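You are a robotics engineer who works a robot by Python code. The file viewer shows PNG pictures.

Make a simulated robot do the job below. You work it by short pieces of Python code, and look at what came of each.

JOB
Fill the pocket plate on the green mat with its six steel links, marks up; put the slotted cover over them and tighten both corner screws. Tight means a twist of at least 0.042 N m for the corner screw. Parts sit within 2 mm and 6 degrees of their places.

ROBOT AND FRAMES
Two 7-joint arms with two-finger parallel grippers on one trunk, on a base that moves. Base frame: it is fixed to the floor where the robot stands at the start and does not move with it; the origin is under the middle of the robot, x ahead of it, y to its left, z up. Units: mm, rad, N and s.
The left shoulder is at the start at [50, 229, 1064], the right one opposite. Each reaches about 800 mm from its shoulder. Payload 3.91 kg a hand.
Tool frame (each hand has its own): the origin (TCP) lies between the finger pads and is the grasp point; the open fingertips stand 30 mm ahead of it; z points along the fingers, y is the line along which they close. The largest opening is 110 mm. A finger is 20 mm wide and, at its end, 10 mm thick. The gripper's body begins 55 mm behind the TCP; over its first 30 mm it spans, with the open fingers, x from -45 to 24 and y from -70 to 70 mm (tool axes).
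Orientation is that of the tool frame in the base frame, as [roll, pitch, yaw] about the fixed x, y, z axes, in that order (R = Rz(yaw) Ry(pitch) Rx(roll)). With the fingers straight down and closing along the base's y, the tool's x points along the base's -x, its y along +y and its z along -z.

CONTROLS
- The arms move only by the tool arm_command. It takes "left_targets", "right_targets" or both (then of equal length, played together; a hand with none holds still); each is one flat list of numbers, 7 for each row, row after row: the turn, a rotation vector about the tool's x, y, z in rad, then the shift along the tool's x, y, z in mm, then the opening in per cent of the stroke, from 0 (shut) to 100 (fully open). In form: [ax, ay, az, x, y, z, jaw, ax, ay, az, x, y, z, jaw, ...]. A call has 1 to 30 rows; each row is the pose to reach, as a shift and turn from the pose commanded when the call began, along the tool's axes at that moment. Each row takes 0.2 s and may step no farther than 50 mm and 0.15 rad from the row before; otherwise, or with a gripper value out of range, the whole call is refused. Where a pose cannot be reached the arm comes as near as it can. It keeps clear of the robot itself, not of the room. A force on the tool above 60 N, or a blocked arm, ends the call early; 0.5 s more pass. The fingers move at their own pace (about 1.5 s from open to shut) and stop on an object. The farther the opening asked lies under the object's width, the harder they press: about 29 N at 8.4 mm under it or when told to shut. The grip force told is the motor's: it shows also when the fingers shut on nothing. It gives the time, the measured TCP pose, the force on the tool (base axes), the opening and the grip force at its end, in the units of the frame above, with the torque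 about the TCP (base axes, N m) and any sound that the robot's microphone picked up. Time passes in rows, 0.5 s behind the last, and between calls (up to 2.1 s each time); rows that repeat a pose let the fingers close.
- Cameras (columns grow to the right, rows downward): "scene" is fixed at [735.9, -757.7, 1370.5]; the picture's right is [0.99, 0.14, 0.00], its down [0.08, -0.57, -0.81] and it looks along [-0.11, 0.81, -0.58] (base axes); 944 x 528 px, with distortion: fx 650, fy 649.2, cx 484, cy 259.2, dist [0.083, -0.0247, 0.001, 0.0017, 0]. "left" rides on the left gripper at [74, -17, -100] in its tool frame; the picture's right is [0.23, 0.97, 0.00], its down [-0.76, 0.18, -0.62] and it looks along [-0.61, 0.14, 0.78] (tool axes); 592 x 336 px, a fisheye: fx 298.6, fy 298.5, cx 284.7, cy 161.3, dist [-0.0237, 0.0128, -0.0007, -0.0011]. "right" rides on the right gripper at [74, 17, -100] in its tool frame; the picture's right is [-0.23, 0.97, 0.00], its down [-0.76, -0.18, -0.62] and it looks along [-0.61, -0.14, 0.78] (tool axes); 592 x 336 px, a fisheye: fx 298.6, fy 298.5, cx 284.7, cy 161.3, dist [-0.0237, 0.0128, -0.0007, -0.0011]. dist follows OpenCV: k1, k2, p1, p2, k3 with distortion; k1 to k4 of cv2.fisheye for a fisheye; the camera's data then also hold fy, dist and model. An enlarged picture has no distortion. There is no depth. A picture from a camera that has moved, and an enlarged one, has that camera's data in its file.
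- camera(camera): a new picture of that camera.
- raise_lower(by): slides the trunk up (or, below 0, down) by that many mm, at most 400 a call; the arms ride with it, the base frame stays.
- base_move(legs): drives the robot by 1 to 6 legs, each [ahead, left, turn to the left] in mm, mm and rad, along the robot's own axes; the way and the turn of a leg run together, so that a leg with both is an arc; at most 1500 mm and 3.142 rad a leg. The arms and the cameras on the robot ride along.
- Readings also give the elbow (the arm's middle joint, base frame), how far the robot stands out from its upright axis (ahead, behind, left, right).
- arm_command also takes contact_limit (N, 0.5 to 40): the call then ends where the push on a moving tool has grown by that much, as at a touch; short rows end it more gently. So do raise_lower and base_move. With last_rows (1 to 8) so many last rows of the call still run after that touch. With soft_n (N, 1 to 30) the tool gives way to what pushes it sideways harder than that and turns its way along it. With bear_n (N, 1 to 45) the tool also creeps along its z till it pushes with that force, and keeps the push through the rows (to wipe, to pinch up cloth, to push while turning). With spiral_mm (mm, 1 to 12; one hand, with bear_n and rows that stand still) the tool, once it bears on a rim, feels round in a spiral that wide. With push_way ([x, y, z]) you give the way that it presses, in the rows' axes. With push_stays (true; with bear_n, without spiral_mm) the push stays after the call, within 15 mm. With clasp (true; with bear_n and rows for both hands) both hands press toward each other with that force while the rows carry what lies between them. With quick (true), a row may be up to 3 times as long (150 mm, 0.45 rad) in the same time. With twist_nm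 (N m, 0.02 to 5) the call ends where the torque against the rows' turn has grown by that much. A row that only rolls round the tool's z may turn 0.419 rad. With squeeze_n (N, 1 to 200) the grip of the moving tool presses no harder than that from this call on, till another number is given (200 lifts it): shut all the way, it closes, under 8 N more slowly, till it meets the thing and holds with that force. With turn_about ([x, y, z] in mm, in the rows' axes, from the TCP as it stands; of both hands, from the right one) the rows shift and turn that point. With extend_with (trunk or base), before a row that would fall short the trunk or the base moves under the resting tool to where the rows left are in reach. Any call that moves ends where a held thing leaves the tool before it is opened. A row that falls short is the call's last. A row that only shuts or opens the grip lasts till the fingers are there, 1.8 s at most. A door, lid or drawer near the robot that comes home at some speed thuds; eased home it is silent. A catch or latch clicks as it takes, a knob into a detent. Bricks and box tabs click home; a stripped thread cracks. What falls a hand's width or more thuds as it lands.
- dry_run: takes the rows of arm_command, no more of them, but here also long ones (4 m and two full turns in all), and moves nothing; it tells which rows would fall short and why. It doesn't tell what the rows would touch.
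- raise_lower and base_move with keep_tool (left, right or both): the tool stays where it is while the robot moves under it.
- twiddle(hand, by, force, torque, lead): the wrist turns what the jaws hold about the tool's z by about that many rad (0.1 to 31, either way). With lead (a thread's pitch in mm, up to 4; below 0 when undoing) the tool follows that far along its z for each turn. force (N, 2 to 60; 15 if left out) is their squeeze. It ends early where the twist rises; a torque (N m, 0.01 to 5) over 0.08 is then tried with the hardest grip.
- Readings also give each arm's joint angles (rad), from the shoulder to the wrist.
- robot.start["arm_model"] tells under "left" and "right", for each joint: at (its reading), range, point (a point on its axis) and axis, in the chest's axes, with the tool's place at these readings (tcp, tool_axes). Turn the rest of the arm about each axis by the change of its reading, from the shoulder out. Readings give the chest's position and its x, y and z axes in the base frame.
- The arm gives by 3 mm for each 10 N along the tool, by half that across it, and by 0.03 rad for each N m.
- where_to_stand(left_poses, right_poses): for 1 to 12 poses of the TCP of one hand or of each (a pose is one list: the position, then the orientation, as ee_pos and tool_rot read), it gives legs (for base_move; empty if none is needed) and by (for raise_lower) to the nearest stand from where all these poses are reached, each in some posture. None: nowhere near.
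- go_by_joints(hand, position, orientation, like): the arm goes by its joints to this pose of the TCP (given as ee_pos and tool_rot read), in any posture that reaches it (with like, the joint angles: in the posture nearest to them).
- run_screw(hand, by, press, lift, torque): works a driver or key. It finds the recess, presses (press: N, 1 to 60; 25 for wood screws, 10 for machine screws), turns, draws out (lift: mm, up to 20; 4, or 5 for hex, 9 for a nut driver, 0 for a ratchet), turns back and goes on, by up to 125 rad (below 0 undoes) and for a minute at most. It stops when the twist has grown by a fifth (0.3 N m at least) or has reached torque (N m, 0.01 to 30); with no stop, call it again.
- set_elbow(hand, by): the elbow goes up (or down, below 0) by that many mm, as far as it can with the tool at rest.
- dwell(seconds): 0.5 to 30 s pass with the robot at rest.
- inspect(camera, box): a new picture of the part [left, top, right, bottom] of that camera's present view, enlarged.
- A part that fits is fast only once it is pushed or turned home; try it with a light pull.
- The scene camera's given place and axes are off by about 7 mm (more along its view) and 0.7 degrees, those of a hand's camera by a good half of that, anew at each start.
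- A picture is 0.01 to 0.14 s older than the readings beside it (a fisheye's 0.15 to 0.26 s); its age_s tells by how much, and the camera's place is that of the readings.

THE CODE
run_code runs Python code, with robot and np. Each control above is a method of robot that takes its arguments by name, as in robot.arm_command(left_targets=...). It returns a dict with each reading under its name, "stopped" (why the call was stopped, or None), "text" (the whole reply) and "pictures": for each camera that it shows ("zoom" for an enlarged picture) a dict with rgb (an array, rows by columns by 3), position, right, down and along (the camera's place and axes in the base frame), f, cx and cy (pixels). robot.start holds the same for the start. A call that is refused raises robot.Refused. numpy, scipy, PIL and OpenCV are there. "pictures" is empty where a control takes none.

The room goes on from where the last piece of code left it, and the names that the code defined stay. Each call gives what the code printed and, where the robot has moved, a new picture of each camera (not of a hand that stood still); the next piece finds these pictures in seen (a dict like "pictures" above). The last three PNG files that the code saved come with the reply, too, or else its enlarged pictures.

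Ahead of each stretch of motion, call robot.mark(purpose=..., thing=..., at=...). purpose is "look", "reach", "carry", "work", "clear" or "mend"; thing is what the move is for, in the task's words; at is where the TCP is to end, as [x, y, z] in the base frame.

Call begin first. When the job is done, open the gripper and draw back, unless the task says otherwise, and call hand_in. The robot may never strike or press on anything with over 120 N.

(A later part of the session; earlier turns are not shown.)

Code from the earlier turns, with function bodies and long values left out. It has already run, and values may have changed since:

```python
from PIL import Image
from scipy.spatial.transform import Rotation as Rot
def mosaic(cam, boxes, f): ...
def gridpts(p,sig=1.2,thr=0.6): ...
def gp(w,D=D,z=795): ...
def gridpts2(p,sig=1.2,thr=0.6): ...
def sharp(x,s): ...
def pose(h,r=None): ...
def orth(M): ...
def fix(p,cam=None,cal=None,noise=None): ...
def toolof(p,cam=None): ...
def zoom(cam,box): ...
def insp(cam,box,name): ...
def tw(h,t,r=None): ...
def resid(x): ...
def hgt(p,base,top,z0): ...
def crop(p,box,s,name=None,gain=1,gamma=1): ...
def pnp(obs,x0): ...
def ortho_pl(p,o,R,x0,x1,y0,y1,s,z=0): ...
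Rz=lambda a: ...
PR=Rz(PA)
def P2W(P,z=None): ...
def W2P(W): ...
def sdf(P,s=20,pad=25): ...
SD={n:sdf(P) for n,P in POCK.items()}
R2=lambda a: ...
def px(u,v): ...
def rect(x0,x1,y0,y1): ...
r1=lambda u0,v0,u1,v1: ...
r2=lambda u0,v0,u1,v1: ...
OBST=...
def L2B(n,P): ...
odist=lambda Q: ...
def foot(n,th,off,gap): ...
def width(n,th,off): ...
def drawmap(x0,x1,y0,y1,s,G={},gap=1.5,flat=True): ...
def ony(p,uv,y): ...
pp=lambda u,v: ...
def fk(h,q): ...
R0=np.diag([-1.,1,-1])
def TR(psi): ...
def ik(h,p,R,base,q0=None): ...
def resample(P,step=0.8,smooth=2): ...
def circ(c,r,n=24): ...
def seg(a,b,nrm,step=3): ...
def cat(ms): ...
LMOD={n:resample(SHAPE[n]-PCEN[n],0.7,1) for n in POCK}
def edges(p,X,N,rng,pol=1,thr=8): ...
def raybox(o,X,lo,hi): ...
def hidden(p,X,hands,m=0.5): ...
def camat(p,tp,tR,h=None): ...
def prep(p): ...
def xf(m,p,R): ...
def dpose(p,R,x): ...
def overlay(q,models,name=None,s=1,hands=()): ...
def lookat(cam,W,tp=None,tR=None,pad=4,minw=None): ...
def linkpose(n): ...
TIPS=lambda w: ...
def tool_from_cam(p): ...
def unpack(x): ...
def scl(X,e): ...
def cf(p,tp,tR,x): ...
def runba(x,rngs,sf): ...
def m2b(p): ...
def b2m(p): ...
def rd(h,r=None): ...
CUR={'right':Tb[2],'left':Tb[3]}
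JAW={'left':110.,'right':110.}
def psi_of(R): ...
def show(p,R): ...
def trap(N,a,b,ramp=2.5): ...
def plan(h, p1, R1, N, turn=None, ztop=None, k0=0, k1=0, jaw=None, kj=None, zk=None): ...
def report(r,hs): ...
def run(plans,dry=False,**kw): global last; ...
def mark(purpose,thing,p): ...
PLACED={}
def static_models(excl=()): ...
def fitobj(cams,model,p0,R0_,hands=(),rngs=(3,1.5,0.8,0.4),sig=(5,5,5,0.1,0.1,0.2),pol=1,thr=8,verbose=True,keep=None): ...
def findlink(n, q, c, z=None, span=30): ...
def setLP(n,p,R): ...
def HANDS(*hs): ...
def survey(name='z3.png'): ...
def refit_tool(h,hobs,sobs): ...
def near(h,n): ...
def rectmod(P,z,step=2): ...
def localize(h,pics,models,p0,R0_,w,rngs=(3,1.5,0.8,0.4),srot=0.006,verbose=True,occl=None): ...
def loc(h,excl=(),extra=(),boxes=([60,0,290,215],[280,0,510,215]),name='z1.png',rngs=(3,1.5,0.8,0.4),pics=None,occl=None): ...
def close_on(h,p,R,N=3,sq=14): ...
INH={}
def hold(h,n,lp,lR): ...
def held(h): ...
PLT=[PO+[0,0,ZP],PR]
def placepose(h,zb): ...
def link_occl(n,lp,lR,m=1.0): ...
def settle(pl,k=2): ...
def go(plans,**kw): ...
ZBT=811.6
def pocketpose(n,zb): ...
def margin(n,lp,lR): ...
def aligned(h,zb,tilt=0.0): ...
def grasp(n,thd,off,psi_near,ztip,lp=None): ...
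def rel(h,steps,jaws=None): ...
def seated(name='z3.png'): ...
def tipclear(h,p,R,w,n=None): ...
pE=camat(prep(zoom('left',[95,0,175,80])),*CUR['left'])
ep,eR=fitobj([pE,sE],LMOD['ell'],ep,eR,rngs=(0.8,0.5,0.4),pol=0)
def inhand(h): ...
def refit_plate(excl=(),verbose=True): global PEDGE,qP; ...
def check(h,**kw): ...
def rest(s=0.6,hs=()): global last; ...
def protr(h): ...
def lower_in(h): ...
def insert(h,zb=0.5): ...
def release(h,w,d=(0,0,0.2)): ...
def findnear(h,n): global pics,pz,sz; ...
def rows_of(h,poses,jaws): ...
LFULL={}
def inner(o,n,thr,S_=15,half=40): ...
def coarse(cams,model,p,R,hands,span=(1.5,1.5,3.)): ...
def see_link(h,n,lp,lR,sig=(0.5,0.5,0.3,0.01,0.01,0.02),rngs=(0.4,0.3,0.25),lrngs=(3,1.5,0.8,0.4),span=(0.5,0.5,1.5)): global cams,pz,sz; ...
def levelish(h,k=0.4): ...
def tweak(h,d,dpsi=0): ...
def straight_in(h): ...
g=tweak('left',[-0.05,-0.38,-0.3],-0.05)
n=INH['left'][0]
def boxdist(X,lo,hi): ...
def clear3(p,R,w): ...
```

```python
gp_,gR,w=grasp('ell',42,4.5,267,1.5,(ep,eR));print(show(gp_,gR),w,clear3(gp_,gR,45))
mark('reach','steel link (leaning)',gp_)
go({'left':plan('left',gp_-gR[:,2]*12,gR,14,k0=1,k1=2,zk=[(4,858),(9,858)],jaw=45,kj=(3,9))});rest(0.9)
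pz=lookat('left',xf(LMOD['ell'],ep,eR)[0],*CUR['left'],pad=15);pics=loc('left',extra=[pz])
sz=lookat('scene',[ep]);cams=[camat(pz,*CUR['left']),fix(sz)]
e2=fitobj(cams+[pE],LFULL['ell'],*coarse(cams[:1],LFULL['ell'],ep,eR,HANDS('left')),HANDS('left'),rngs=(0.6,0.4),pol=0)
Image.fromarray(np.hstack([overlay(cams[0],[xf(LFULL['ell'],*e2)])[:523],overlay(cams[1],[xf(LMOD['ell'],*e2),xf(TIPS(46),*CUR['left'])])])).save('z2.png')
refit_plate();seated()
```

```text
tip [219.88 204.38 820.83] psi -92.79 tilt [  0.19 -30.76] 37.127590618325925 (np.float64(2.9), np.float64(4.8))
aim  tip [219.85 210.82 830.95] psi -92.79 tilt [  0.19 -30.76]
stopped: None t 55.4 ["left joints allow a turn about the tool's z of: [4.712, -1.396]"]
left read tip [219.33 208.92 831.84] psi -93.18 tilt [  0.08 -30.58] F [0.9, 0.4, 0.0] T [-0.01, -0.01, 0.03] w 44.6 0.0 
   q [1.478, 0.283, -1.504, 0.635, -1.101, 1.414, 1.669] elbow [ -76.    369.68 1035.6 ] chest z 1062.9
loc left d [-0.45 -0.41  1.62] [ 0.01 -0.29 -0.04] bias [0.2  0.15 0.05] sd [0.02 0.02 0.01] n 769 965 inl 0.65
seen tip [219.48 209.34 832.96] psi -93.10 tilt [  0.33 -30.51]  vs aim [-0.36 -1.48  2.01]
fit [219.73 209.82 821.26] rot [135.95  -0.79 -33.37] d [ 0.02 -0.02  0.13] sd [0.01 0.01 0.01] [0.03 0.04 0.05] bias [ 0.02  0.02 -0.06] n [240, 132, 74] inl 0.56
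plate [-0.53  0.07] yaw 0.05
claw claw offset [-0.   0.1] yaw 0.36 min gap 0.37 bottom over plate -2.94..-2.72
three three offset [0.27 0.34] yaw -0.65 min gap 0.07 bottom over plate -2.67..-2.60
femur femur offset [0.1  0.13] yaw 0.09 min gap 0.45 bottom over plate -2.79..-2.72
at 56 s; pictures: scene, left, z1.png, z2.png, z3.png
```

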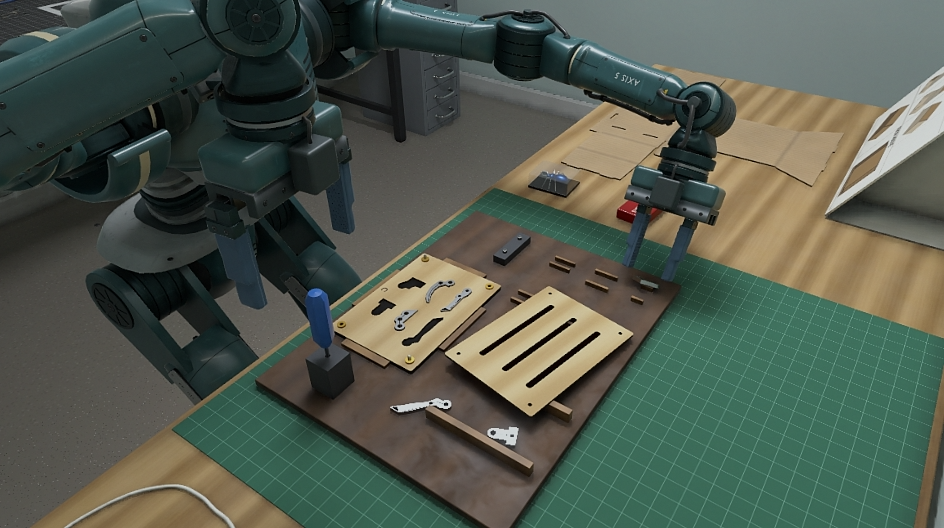

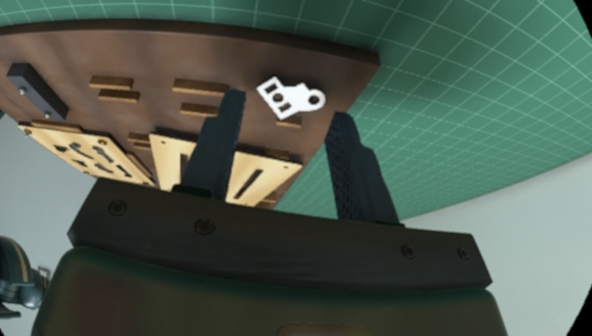

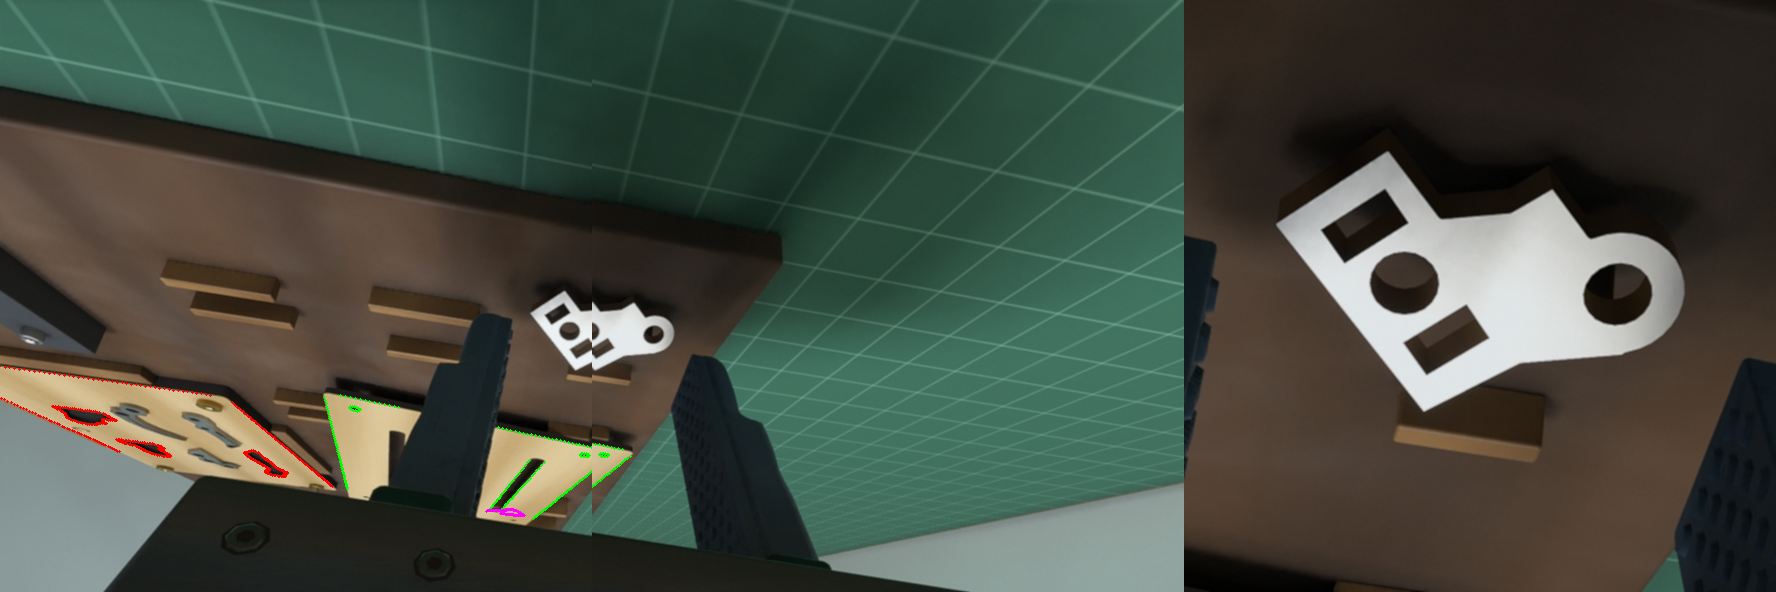

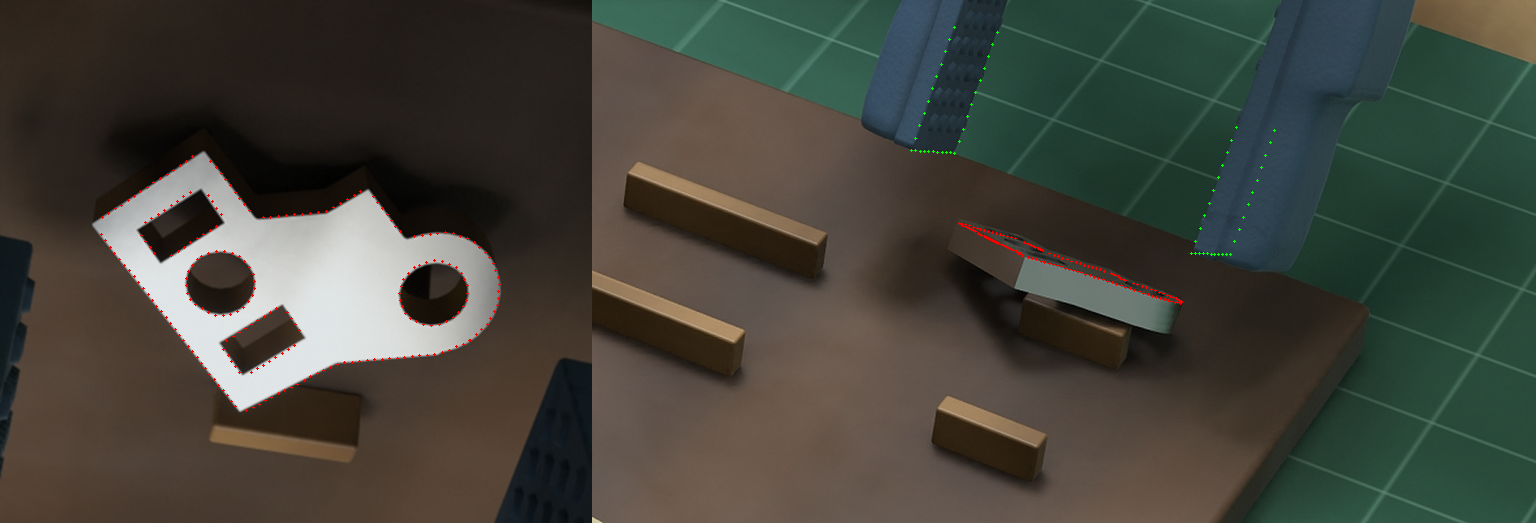

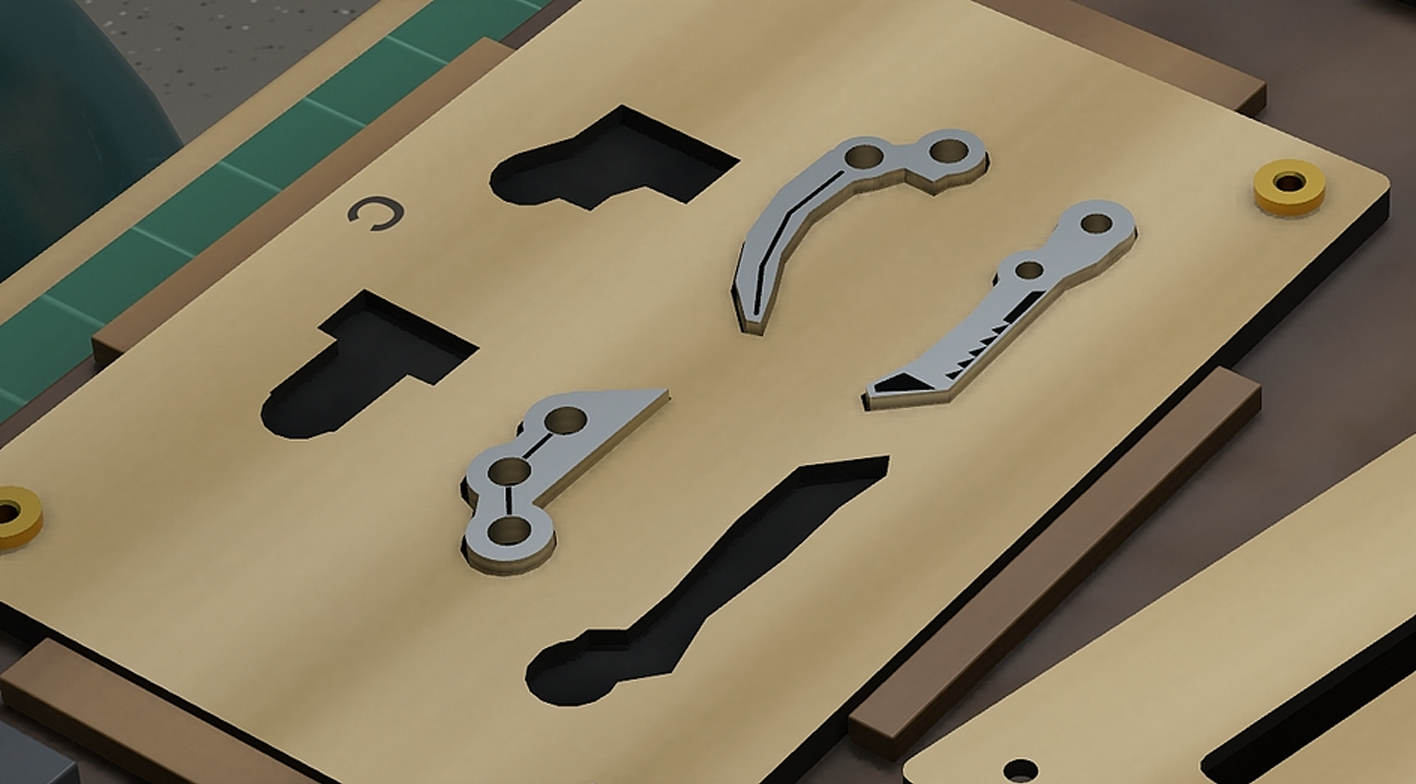

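```python
ep,eR=fitobj(cams,LMOD['ell'],*e2,HANDS('left'),rngs=(0.6,0.4,0.3),pol=0)
LFULL['ell']=cat([LMOD['ell']]+inner(ortho_pl(cams[0],ep,eR,-40,40,-40,40,15),'ell',0))
gp_,gR,w=grasp('ell',42,4.3,267,1.5,(ep,eR));print(show(gp_,gR),w,clear3(gp_,gR,45))
run({'left':plan('left',gp_,gR,4)},contact_limit=4);rest(0.8)
ep,eR=see_link('left','ell',ep,eR,span=(1,1,1))
gp_,gR,w=grasp('ell',42,4.3,267,1.5,(ep,eR));tp,tR=CUR['left'];print('left to go (tool axes)',tR.T@(gp_-tp),np.degrees(Rot.from_matrix(tR.T@gR).as_rotvec()))
```

```text
fit [219.73 209.79 821.27] rot [135.89  -0.81 -33.4 ] d [-0.   -0.03  0.01] sd [0.01 0.01 0.01] [0.03 0.05 0.07] bias [0.01 0.02] n [134, 69] inl 0.74
tip [219.96 203.91 820.96] psi -91.87 tilt [  0.81 -31.54] 37.127590618325925 (np.float64(2.8), np.float64(4.4))
aim  tip [219.96 203.91 820.96] psi -91.87 tilt [  0.81 -31.54]
stopped: None t 57.5 ["left joints allow a turn about the tool's z of: [4.712, -1.396]"]
left read tip [220.58 203.62 820.6 ] psi -91.88 tilt [  0.9  -31.69] F [-0.4, -0.8, 0.6] T [0.01, -0.02, -0.01] w 44.6 0.0 
   q [1.449, 0.284, -1.497, 0.642, -1.094, 1.377, 1.674] elbow [ -76.63  369.37 1027.3 ] chest z 1062.9
loc left d [ 0.12  0.59 -0.68] [-0.08 -0.17 -0.01] bias [0.2  0.11 0.05] sd [0.02 0.02 0.01] n 474 944 inl 0.76
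seen tip [220.14 204.37 820.  ] psi -91.94 tilt [  1.01 -31.61]  vs aim [ 0.17  0.46 -0.95]
fit [219.66 209.75 821.31] rot [135.99  -0.73 -33.42] d [0.02 0.01 0.04] sd [0.01 0.01 0.01] [0.02 0.03 0.05] bias [-0.    0.04] n [236, 170] inl 0.63
left to go (tool axes) [-1.01 -0.04 -0.56] [ 0.28  0.06 -0.23]
at 58 s; pictures: scene, left, z2.png
```

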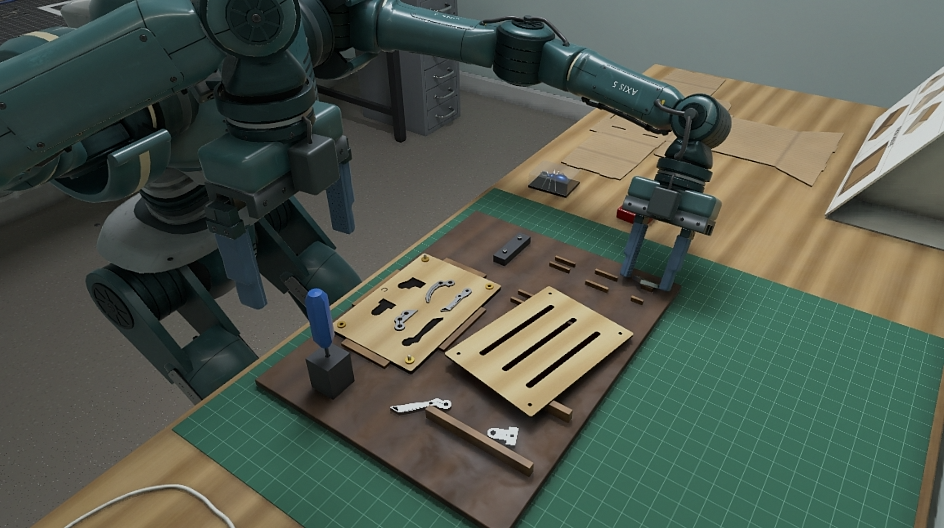

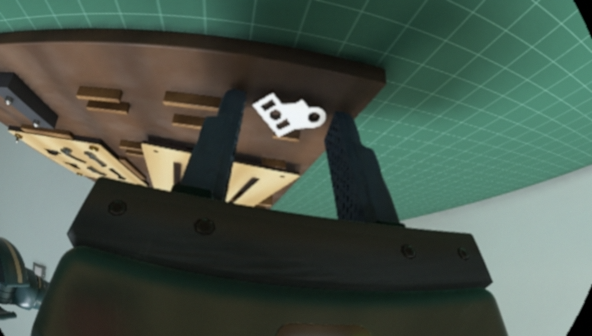

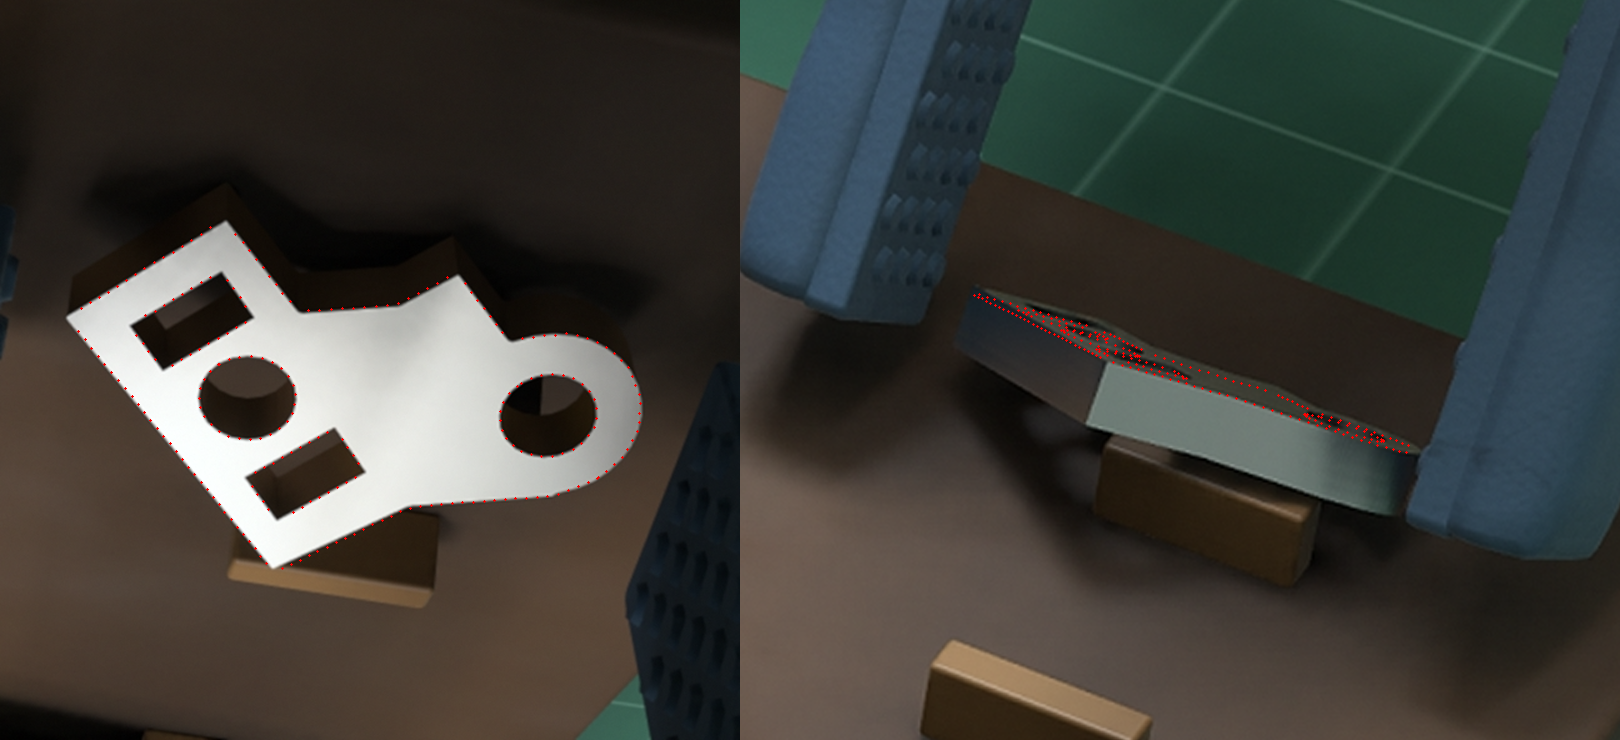

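```python
p1=tp+tR@[-0.3,0,-0.9]
run({'left':([(p1,tR)]*2,[JAW['left'],0])},squeeze_n=16);rest(0.5)
lp,lR=see_link('left','ell',ep,eR,span=(1.5,1.5,3),sig=(1,1,1,0.03,0.03,0.03),rngs=(0.8,0.5,0.3))
hold('left','ell',lp,lR);print(INH['left'][1],Rot.from_matrix(R0@INH['left'][2]).as_euler('zyx',degrees=True))
```

```text
aim  tip [220.11 204.62 820.92] psi -91.94 tilt [  1.01 -31.61]
stopped: None t 59.4 ["left joints allow a turn about the tool's z of: [4.712, -1.396]"]
left read tip [219.93 204.41 818.32] psi -92.09 tilt [  0.83 -31.74] F [0.8, 0.1, 0.8] T [0.03, 0.0, -0.04] w 36.5 15.0 
   q [1.45, 0.284, -1.497, 0.642, -1.094, 1.379, 1.676] elbow [ -76.63  369.37 1027.3 ] chest z 1062.9
loc left d [-0.04 -0.4   1.43] [ 0.06 -0.09  0.07] bias [0.17 0.13 0.05] sd [0.02 0.02 0.01] n 522 945 inl 0.77
seen tip [220.2  204.18 821.02] psi -91.96 tilt [  1.  -31.6]  vs aim [ 0.09 -0.44  0.1 ]
fit [219.89 209.79 821.31] rot [135.48  -0.39 -33.54] d [-0.    0.04 -0.  ] sd [0.01 0.01 0.01] [0.02 0.04 0.06] bias [-0.02  0.04] n [227, 150] inl 0.62
[ 4.51 -0.43 26.66] [-132.26   -0.09   -0.61]
at 60 s; pictures: scene, left, z2.png
```

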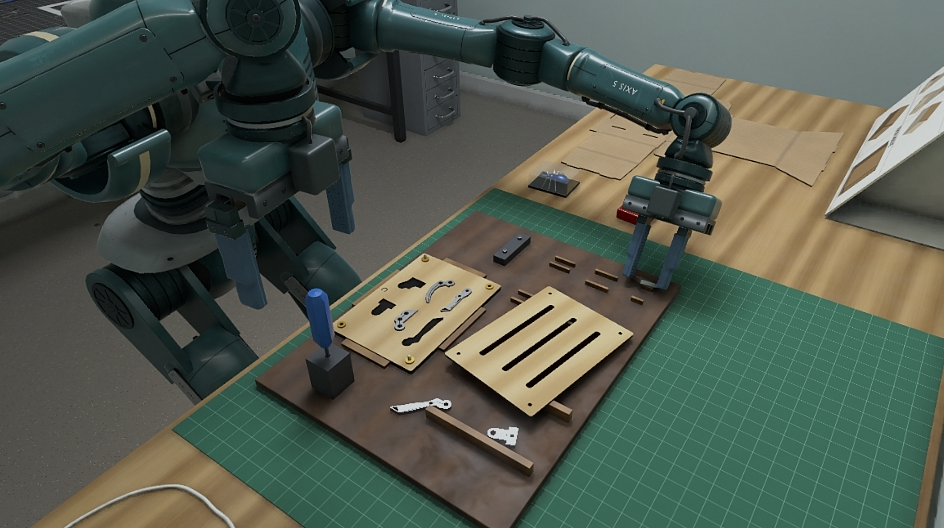

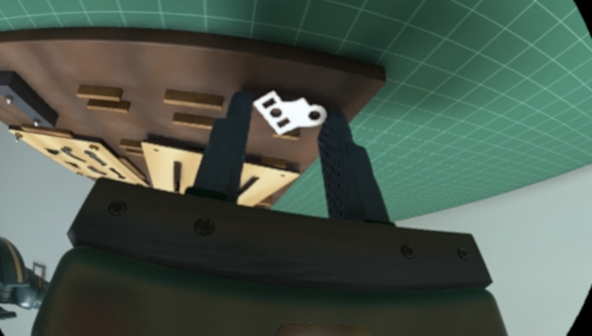

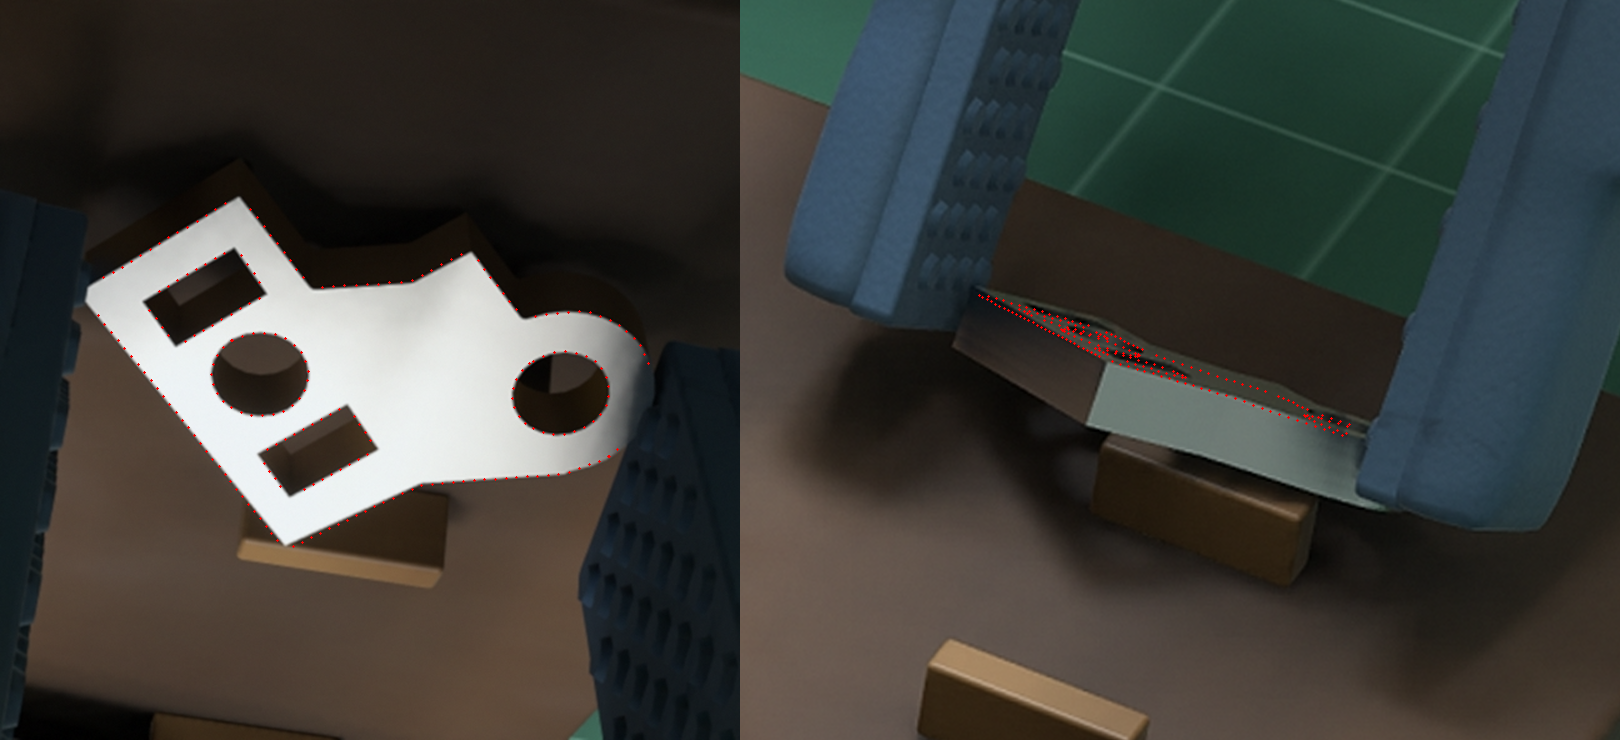

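```python
levelish('left',0.0)
p1,R1=placepose('left',5);print(show(p1,R1))
mark('carry','steel link (leaning)',placepose('left',-1.5)[0])
go({'left':plan('left',p1,R1,23,turn=-135,k0=2,k1=1,zk=[(4,856),(17,848)])});rest(0.9)
check('left',sig=(0.5,0.5,0.5,0.04,0.04,0.02),rngs=(0.7,0.4,0.3));print(INH['left'][1],Rot.from_matrix(R0@INH['left'][2]).as_euler('zyx',degrees=True))
```

```text
tip [-39.45  33.37 824.26] psi 132.30 tilt [ 0. -0.]
aim  tip [-39.45  33.37 824.26] psi 132.30 tilt [ 0. -0.]
stopped: None t 64.8 ["left joints allow a turn about the tool's z of: [3.665, -2.269]"]
left read tip [-39.54  31.23 825.61] psi 132.20 tilt [-0.31 -0.05] F [0.8, 0.5, 0.7] T [-0.05, -0.01, 0.0] w 36.5 14.8 
   q [1.585, 0.152, -1.635, 1.841, -1.567, 1.508, 0.716] elbow [ -61.37  328.76 1066.6 ] chest z 1062.2
plate [-0.54  0.08] yaw 0.05
loc left d [0.66 0.31 1.73] [0.14 0.1  0.06] bias [0.05 0.05 0.05] sd [0.04 0.02 0.03] n 266 72 inl 1.00
seen tip [-39.23  32.85 826.66] psi 132.38 tilt [-0.39  0.1 ]  vs aim [ 0.22 -0.53  2.4 ]
fit [-35.64  29.68 830.34] rot [ 0.26 -1.29 -1.02] d [ 0.22 -0.12  0.37] sd [0.01 0.02 0.02] [0.07 0.07 0.07] bias [-0.01 -0.04] n [231, 227] inl 0.97
ell offset [ 0.58 -0.75] yaw 0.21 min gap -0.40 bottom over plate 7.35..8.08
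[ 4.74 -0.51 26.29] [-132.1     1.95   -0.49]
at 66 s; pictures: scene, left, z2.png
```

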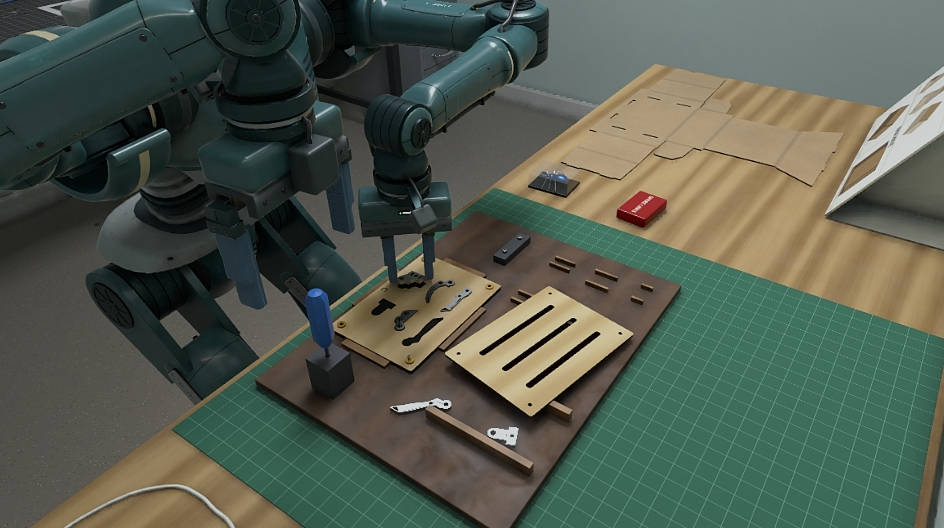

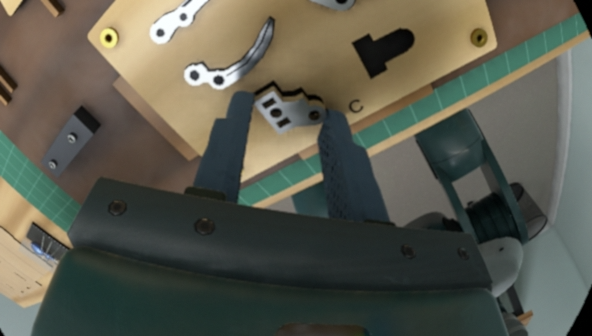

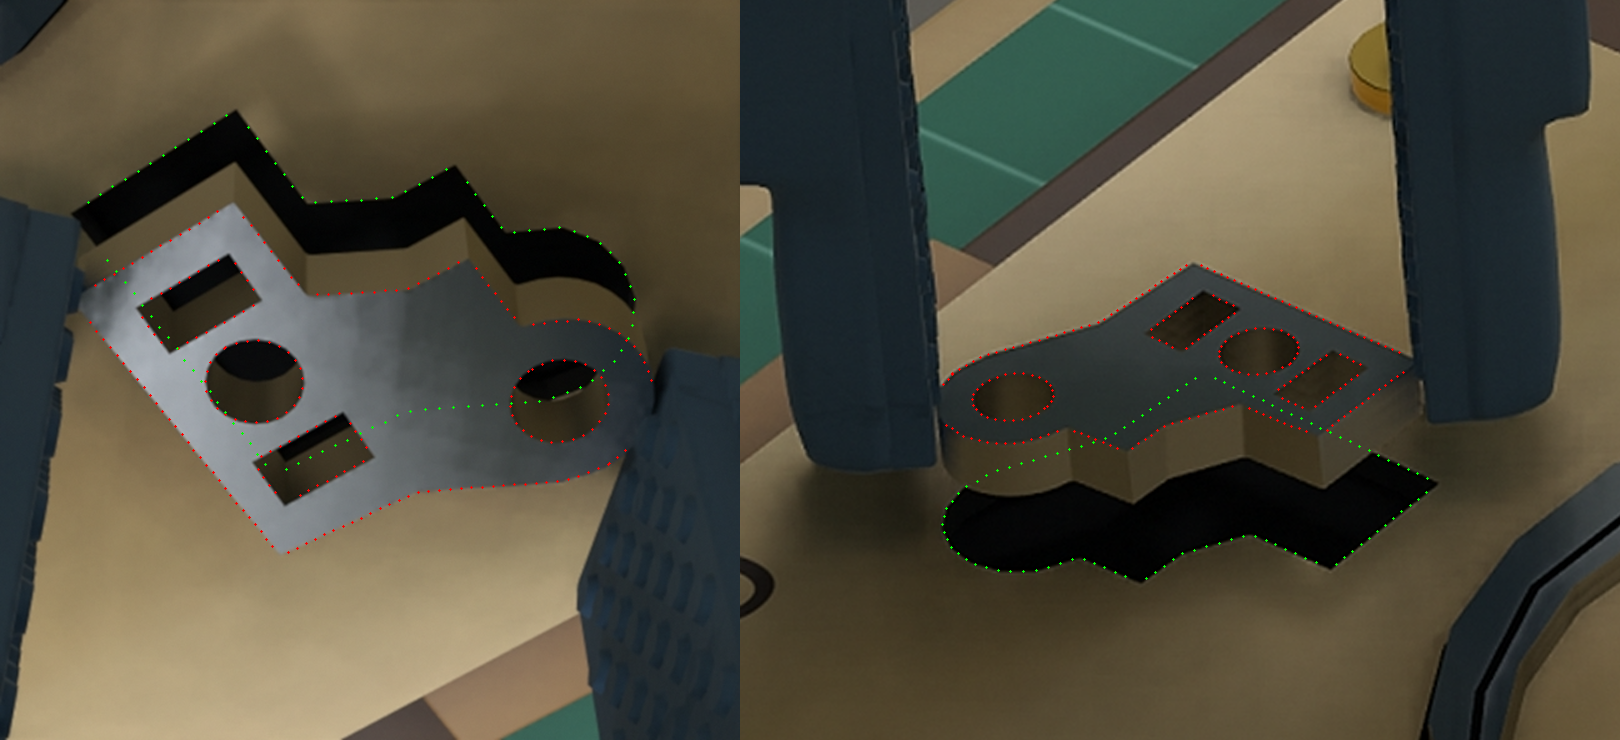

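```python
NOISE={}
def tipof(P): return P[0]+P[1]@[0,0,30]
def fine_start(h): NOISE[h]=[np.zeros(3)]
def noise(h): return NOISE[h][-1]-np.mean(NOISE[h],0)
def fine(h,target,N=2,chk=None,**kw):
    # small move, aimed from the mean of the measured offsets
    e=noise(h)*[1,1,0.5];CUR[h]=(CUR[h][0]-e,CUR[h][1])
    run({h:plan(h,*target,N,k1=N-2 if N>3 else 0)},**kw);rest(0.8,[h]);g=(chk or check)(h)
    NOISE[h].append(NOISE[h][-1]-e+tipof(CUR[h])-tipof(target));print('noise now',noise(h)@PR);return g
def sink(h,N=5): return fine(h,aligned(h,-(min(protr(h),2.6)-0.2)),N,contact_limit=4)
def neigh(h,P,w):
    p,R=P;g=np.array([[a,s*(w/2+b),30] for s in(1,-1) for a in np.linspace(-10,10,21) for b in np.linspace(0,10,11)]);X=(p+g@R.T-PLT[0])@PLT[1]
    print('to neighbours',{n:SD[n](X).min().round(1) for n in PLACED})
neigh('left',aligned('left',-1,0.6),36.5);neigh('left',aligned('left',-1,0.6),40)
fine_start('left');g=fine('left',aligned('left',1.0,0.6),3)
if g>0.0: sink('left')
```

```text
to neighbours {'claw': np.float64(2.1), 'three': np.float64(30.3), 'femur': np.float64(25.0)}
to neighbours {'claw': np.float64(0.8), 'three': np.float64(29.6), 'femur': np.float64(25.0)}
aim  tip [-39.78  33.59 820.  ] psi 132.16 tilt [-1.16  0.71]
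stopped: None t 66.7 ["left joints allow a turn about the tool's z of: [3.665, -2.269]"]
left read tip [-40.67  32.75 818.5 ] psi 132.09 tilt [-1.13  0.52] F [-0.5, 0.1, -0.6] T [0.01, -0.02, 0.0] w 36.5 14.2 
   q [1.573, 0.147, -1.648, 1.827, -1.569, 1.506, 0.705] elbow [ -64.05  328.57 1063.6 ] chest z 1062.2
left F [-0.8, 0.5, 1.1] T [-0.02, -0.02, 0.0] w 36.5 t 67.5
plate [-0.54  0.08] yaw 0.05
loc left d [0.82 0.13 0.44] [-0.09 -0.04 -0.06] bias [0.06 0.05 0.05] sd [0.03 0.02 0.03] n 263 64 inl 1.00
seen tip [-39.42  33.7  819.79] psi 132.09 tilt [-1.03  0.55]  vs aim [ 0.36  0.11 -0.21]
fit [-35.81  30.51 823.36] rot [-0.01 -0.63 -0.6 ] d [-0.02  0.02 -0.04] sd [0.01 0.02 0.02] [0.07 0.07 0.07] bias [-0.   -0.03] n [230, 230] inl 0.98
ell offset [0.34 0.11] yaw -0.06 min gap 0.25 bottom over plate 0.55..0.93
noise now [ 0.18  0.05 -0.11]
aim  tip [-39.76  33.58 817.89] psi 132.14 tilt [-1.03  0.55]
stopped: None t 68.6 ["left joints allow a turn about the tool's z of: [3.665, -2.269]"]
left read tip [-40.58  33.32 818.1 ] psi 132.15 tilt [-1.05  0.52] F [-0.4, 0.0, 1.6] T [0.0, -0.05, 0.03] w 36.5 14.2 
   q [1.571, 0.147, -1.651, 1.829, -1.573, 1.504, 0.705] elbow [ -64.41  328.84 1060.5 ] chest z 1062.2
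left F [-0.2, 0.6, 1.2] T [-0.03, -0.02, -0.01] w 36.5 t 69.4
plate [-0.53  0.08] yaw 0.04
loc left d [ 0.79 -0.07 -0.09] [ 0.02 -0.05 -0.05] bias [0.05 0.05 0.05] sd [0.03 0.02 0.03] n 262 60 inl 1.00
seen tip [-39.41  33.76 817.91] psi 132.10 tilt [-1.    0.57]  vs aim [0.36 0.18 0.02]
fit [-35.79  30.56 821.52] rot [-0.   -0.66 -0.58] d [ 0.01 -0.01  0.03] sd [0.01 0.02 0.02] [0.07 0.07 0.07] bias [-0.   -0.03] n [230, 230] inl 0.97
ell offset [0.36 0.17] yaw -0.05 min gap 0.23 bottom over plate -1.30..-0.91
noise now [ 0.24  0.12 -0.02]
at 69 s; pictures: scene, left, z2.png
```

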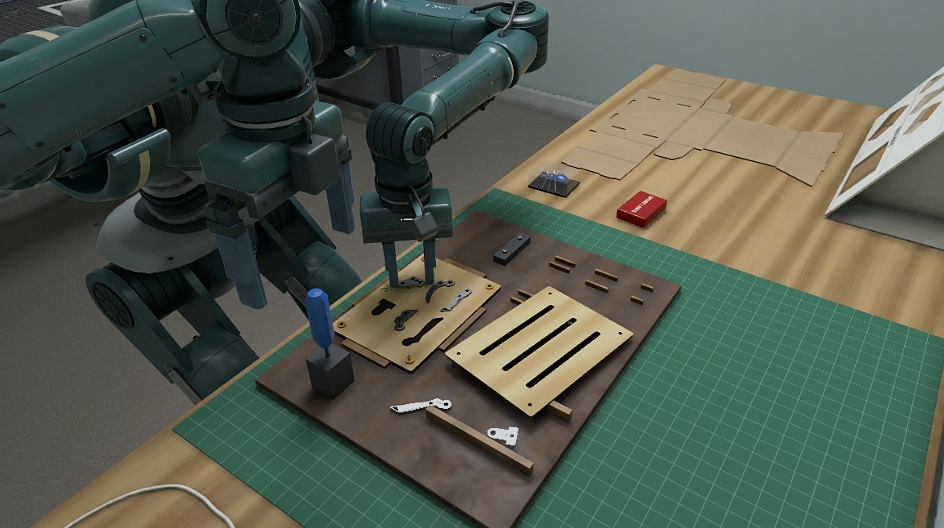

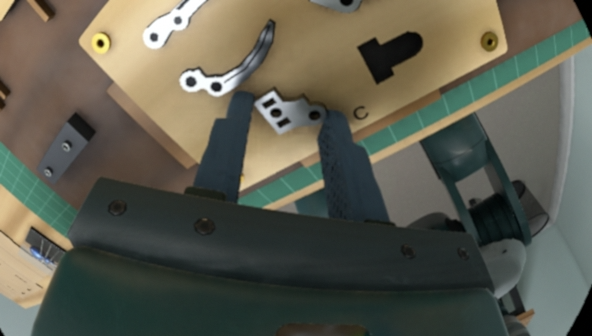

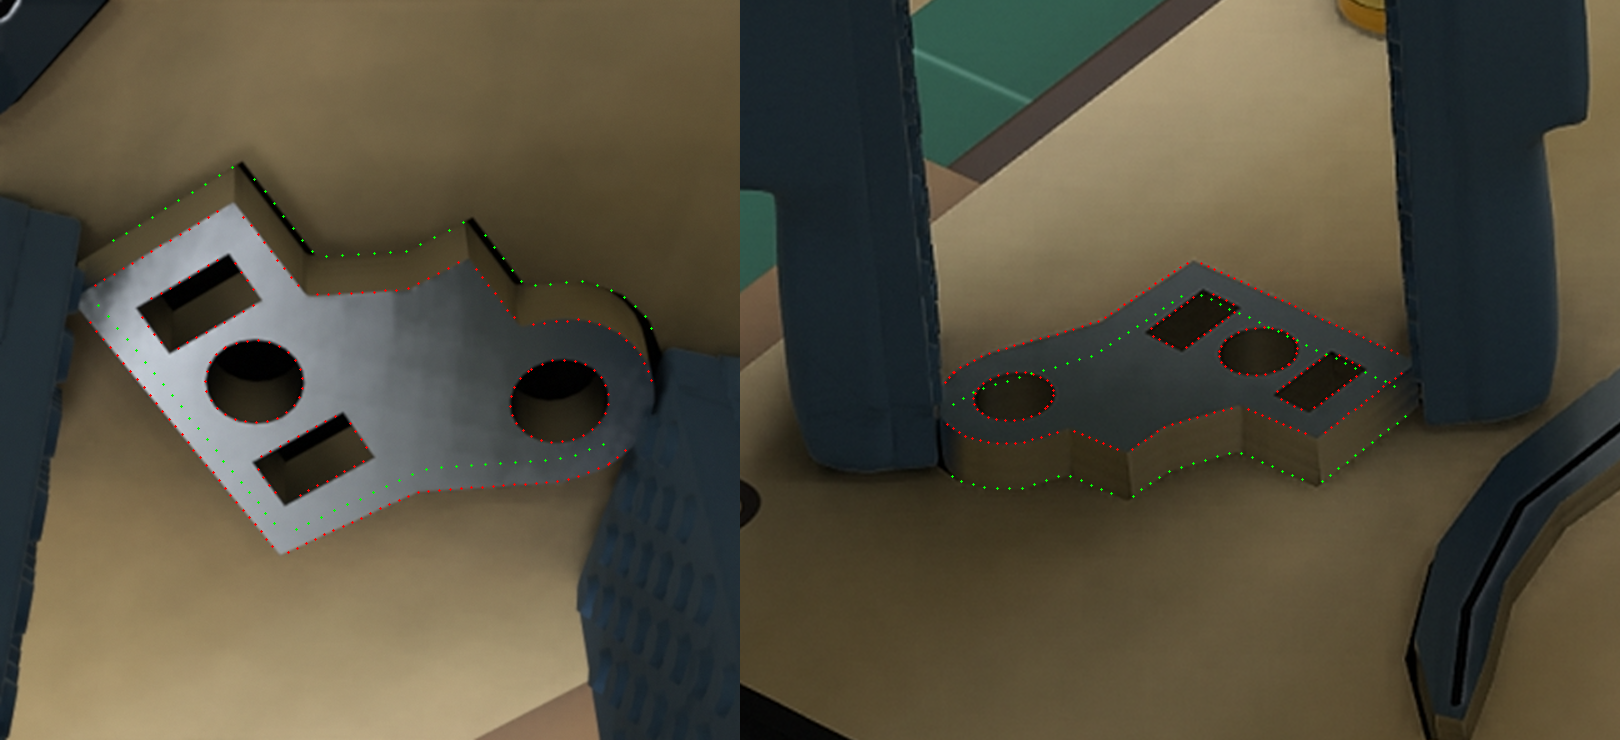

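```python
release('left',40.3,(-0.2,-0.1,0.3))
LW=(P2W([80,200],930),TR(-10))
def dry_seq(seqs):
    # seqs: hand -> list of (pose,turn); 4 rows a leg
    keep=dict(CUR);pl={}
    for h,s in seqs.items():
        ps=[]
        for P,turn in s:
            q=plan(h,*P,4,turn=turn)[0];ps+=q;CUR[h]=q[-1]
        CUR[h]=keep[h];pl[h]=(ps,[JAW[h]]*len(ps))
    return run(pl,dry=True)
for th,off,pp_,pq in((0,13,-133,-270),(82,-5,-51,-188)):
    a=grasp('long',th,off,pp_,1.8);b=grasp('long',th,off,pq,1.8,pocketpose('long',0));print(show(*a[:2]),show(*b[:2]),a[2]);tipclear('right',*a[:2],a[2]+7,'long');neigh('right',b[:2],a[2]-0.7);neigh('right',b[:2],a[2]+3)
    dry_seq({'right':[(CUR['right'],0),(a[:2],pp_-8),(b[:2],-137)],'left':[(LW,-140)]+[(LW,0)]*2})
for off in(-7,-6,-5,-4):
    b=grasp('long',82,off,-188,1.8,pocketpose('long',0));print(off,width('long',np.radians(82),off)[2:4]);neigh('right',b[:2],b[2]+3)
```

```text
aim  tip [-39.61  33.66 818.21] psi 132.10 tilt [-1.    0.57]
stopped: None t 70.0 ["left joints allow a turn about the tool's z of: [3.665, -2.269]"]
left read tip [-40.58  33.32 818.1 ] psi 132.15 tilt [-1.05  0.52] F [0.7, -1.2, 1.2] T [0.01, -0.01, 0.01] w 40.6 0.2 
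   q [1.571, 0.147, -1.651, 1.829, -1.573, 1.504, 0.705] elbow [ -64.41  328.84 1060.5 ] chest z 1062.2
tip [  98.6  -133.56  813.4 ] psi -133.44 tilt [0. 0.] tip [ 35.59 -22.39 819.4 ] psi 90.04 tilt [ 0. -0.] 9.5
finger clearance to fixtures 4.05 to link [2.95 2.95]
to neighbours {'claw': np.float64(27.0), 'three': np.float64(12.5), 'femur': np.float64(18.8), 'ell': np.float64(47.2)}
to neighbours {'claw': np.float64(26.1), 'three': np.float64(11.1), 'femur': np.float64(18.9), 'ell': np.float64(47.2)}
DRY every row is in reach
tip [ 103.13 -122.04  813.4 ] psi -51.44 tilt [0. 0.] tip [ 40.23 -33.86 819.4 ] psi 172.04 tilt [ 0. -0.] 66.15151532265558
finger clearance to fixtures 17.01 to link [2.9  2.59]
to neighbours {'claw': np.float64(28.3), 'three': np.float64(21.0), 'femur': np.float64(1.0), 'ell': np.float64(31.7)}
to neighbours {'claw': np.float64(28.3), 'three': np.float64(22.1), 'femur': np.float64(-0.2), 'ell': np.float64(30.6)}
DRY every row is in reach
-7 (array([ 1.3 ,  1.15,  1.  ,  0.85,  0.7 ,  0.54,  0.39,  0.24,  0.09, -0.07, -0.22, -0.37, -0.53, -0.67, -0.82]), array([0.14, 0.28]))
to neighbours {'claw': np.float64(29.3), 'three': np.float64(23.7), 'femur': np.float64(1.4), 'ell': np.float64(30.7)}
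-6 (array([ 1.3 ,  1.15,  1.  ,  0.85,  0.7 ,  0.54,  0.39,  0.24,  0.09, -0.07, -0.22, -0.37, -0.53, -0.67, -0.82]), array([0.14, 0.28]))
to neighbours {'claw': np.float64(29.3), 'three': np.float64(22.9), 'femur': np.float64(0.6), 'ell': np.float64(30.6)}
-5 (array([ 1.3 ,  1.15,  1.  ,  0.85,  0.7 ,  0.54,  0.39,  0.24,  0.09, -0.07, -0.22, -0.37, -0.53, -0.67, -0.82]), array([0.14, 0.28]))
to neighbours {'claw': np.float64(28.3), 'three': np.float64(22.1), 'femur': np.float64(-0.2), 'ell': np.float64(30.6)}
-4 (array([ 1.3 ,  1.15,  1.  ,  0.85,  0.7 ,  0.54,  0.39,  0.24,  0.09, -0.07, -0.22, -0.37, -0.53, -0.67, -0.82]), array([0.14, 0.28]))
to neighbours {'claw': np.float64(27.3), 'three': np.float64(21.3), 'femur': np.float64(-1.0), 'ell': np.float64(30.5)}
at 70 s; pictures: scene, left
```

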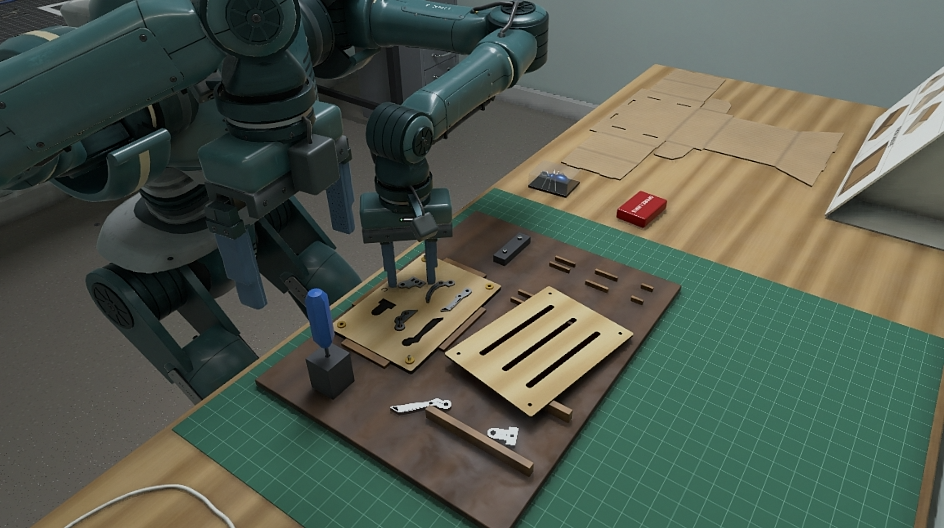

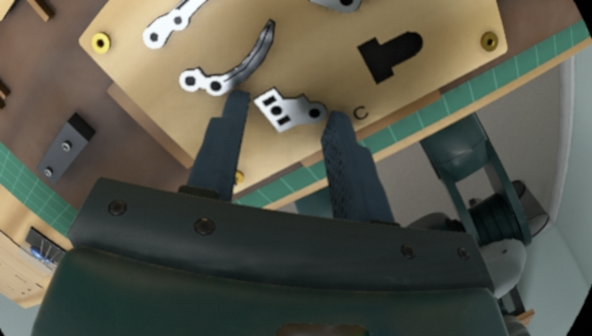

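```python
a=grasp('long',0,13,-133,1.8);b=grasp('long',0,13,-270,1.8,pocketpose('long',0))
for d in(3,6,10,16):
    dry_seq({'right':[(CUR['right'],0),(a[:2],-141),((b[0],Rz(np.radians(-d))@b[1]),-137)],'left':[(LW,-140)]+[(LW,0)]*2})
BASE=[224,55.5,-0.3067,1063]
print(ik('right',m2b(b[0]),b[1],BASE,q0=np.array([1.5,0.5,-1.6,1.9,-1.6,1.5,2.8])))
```

```text
DRY every row is in reach
DRY every row is in reach
DRY every row is in reach
DRY every row is in reach
(array([ 1.29,  0.6 , -1.32,  1.93, -1.76,  1.74,  3.  ]), np.float64(0.0))
at 70 s; pictures: scene
```

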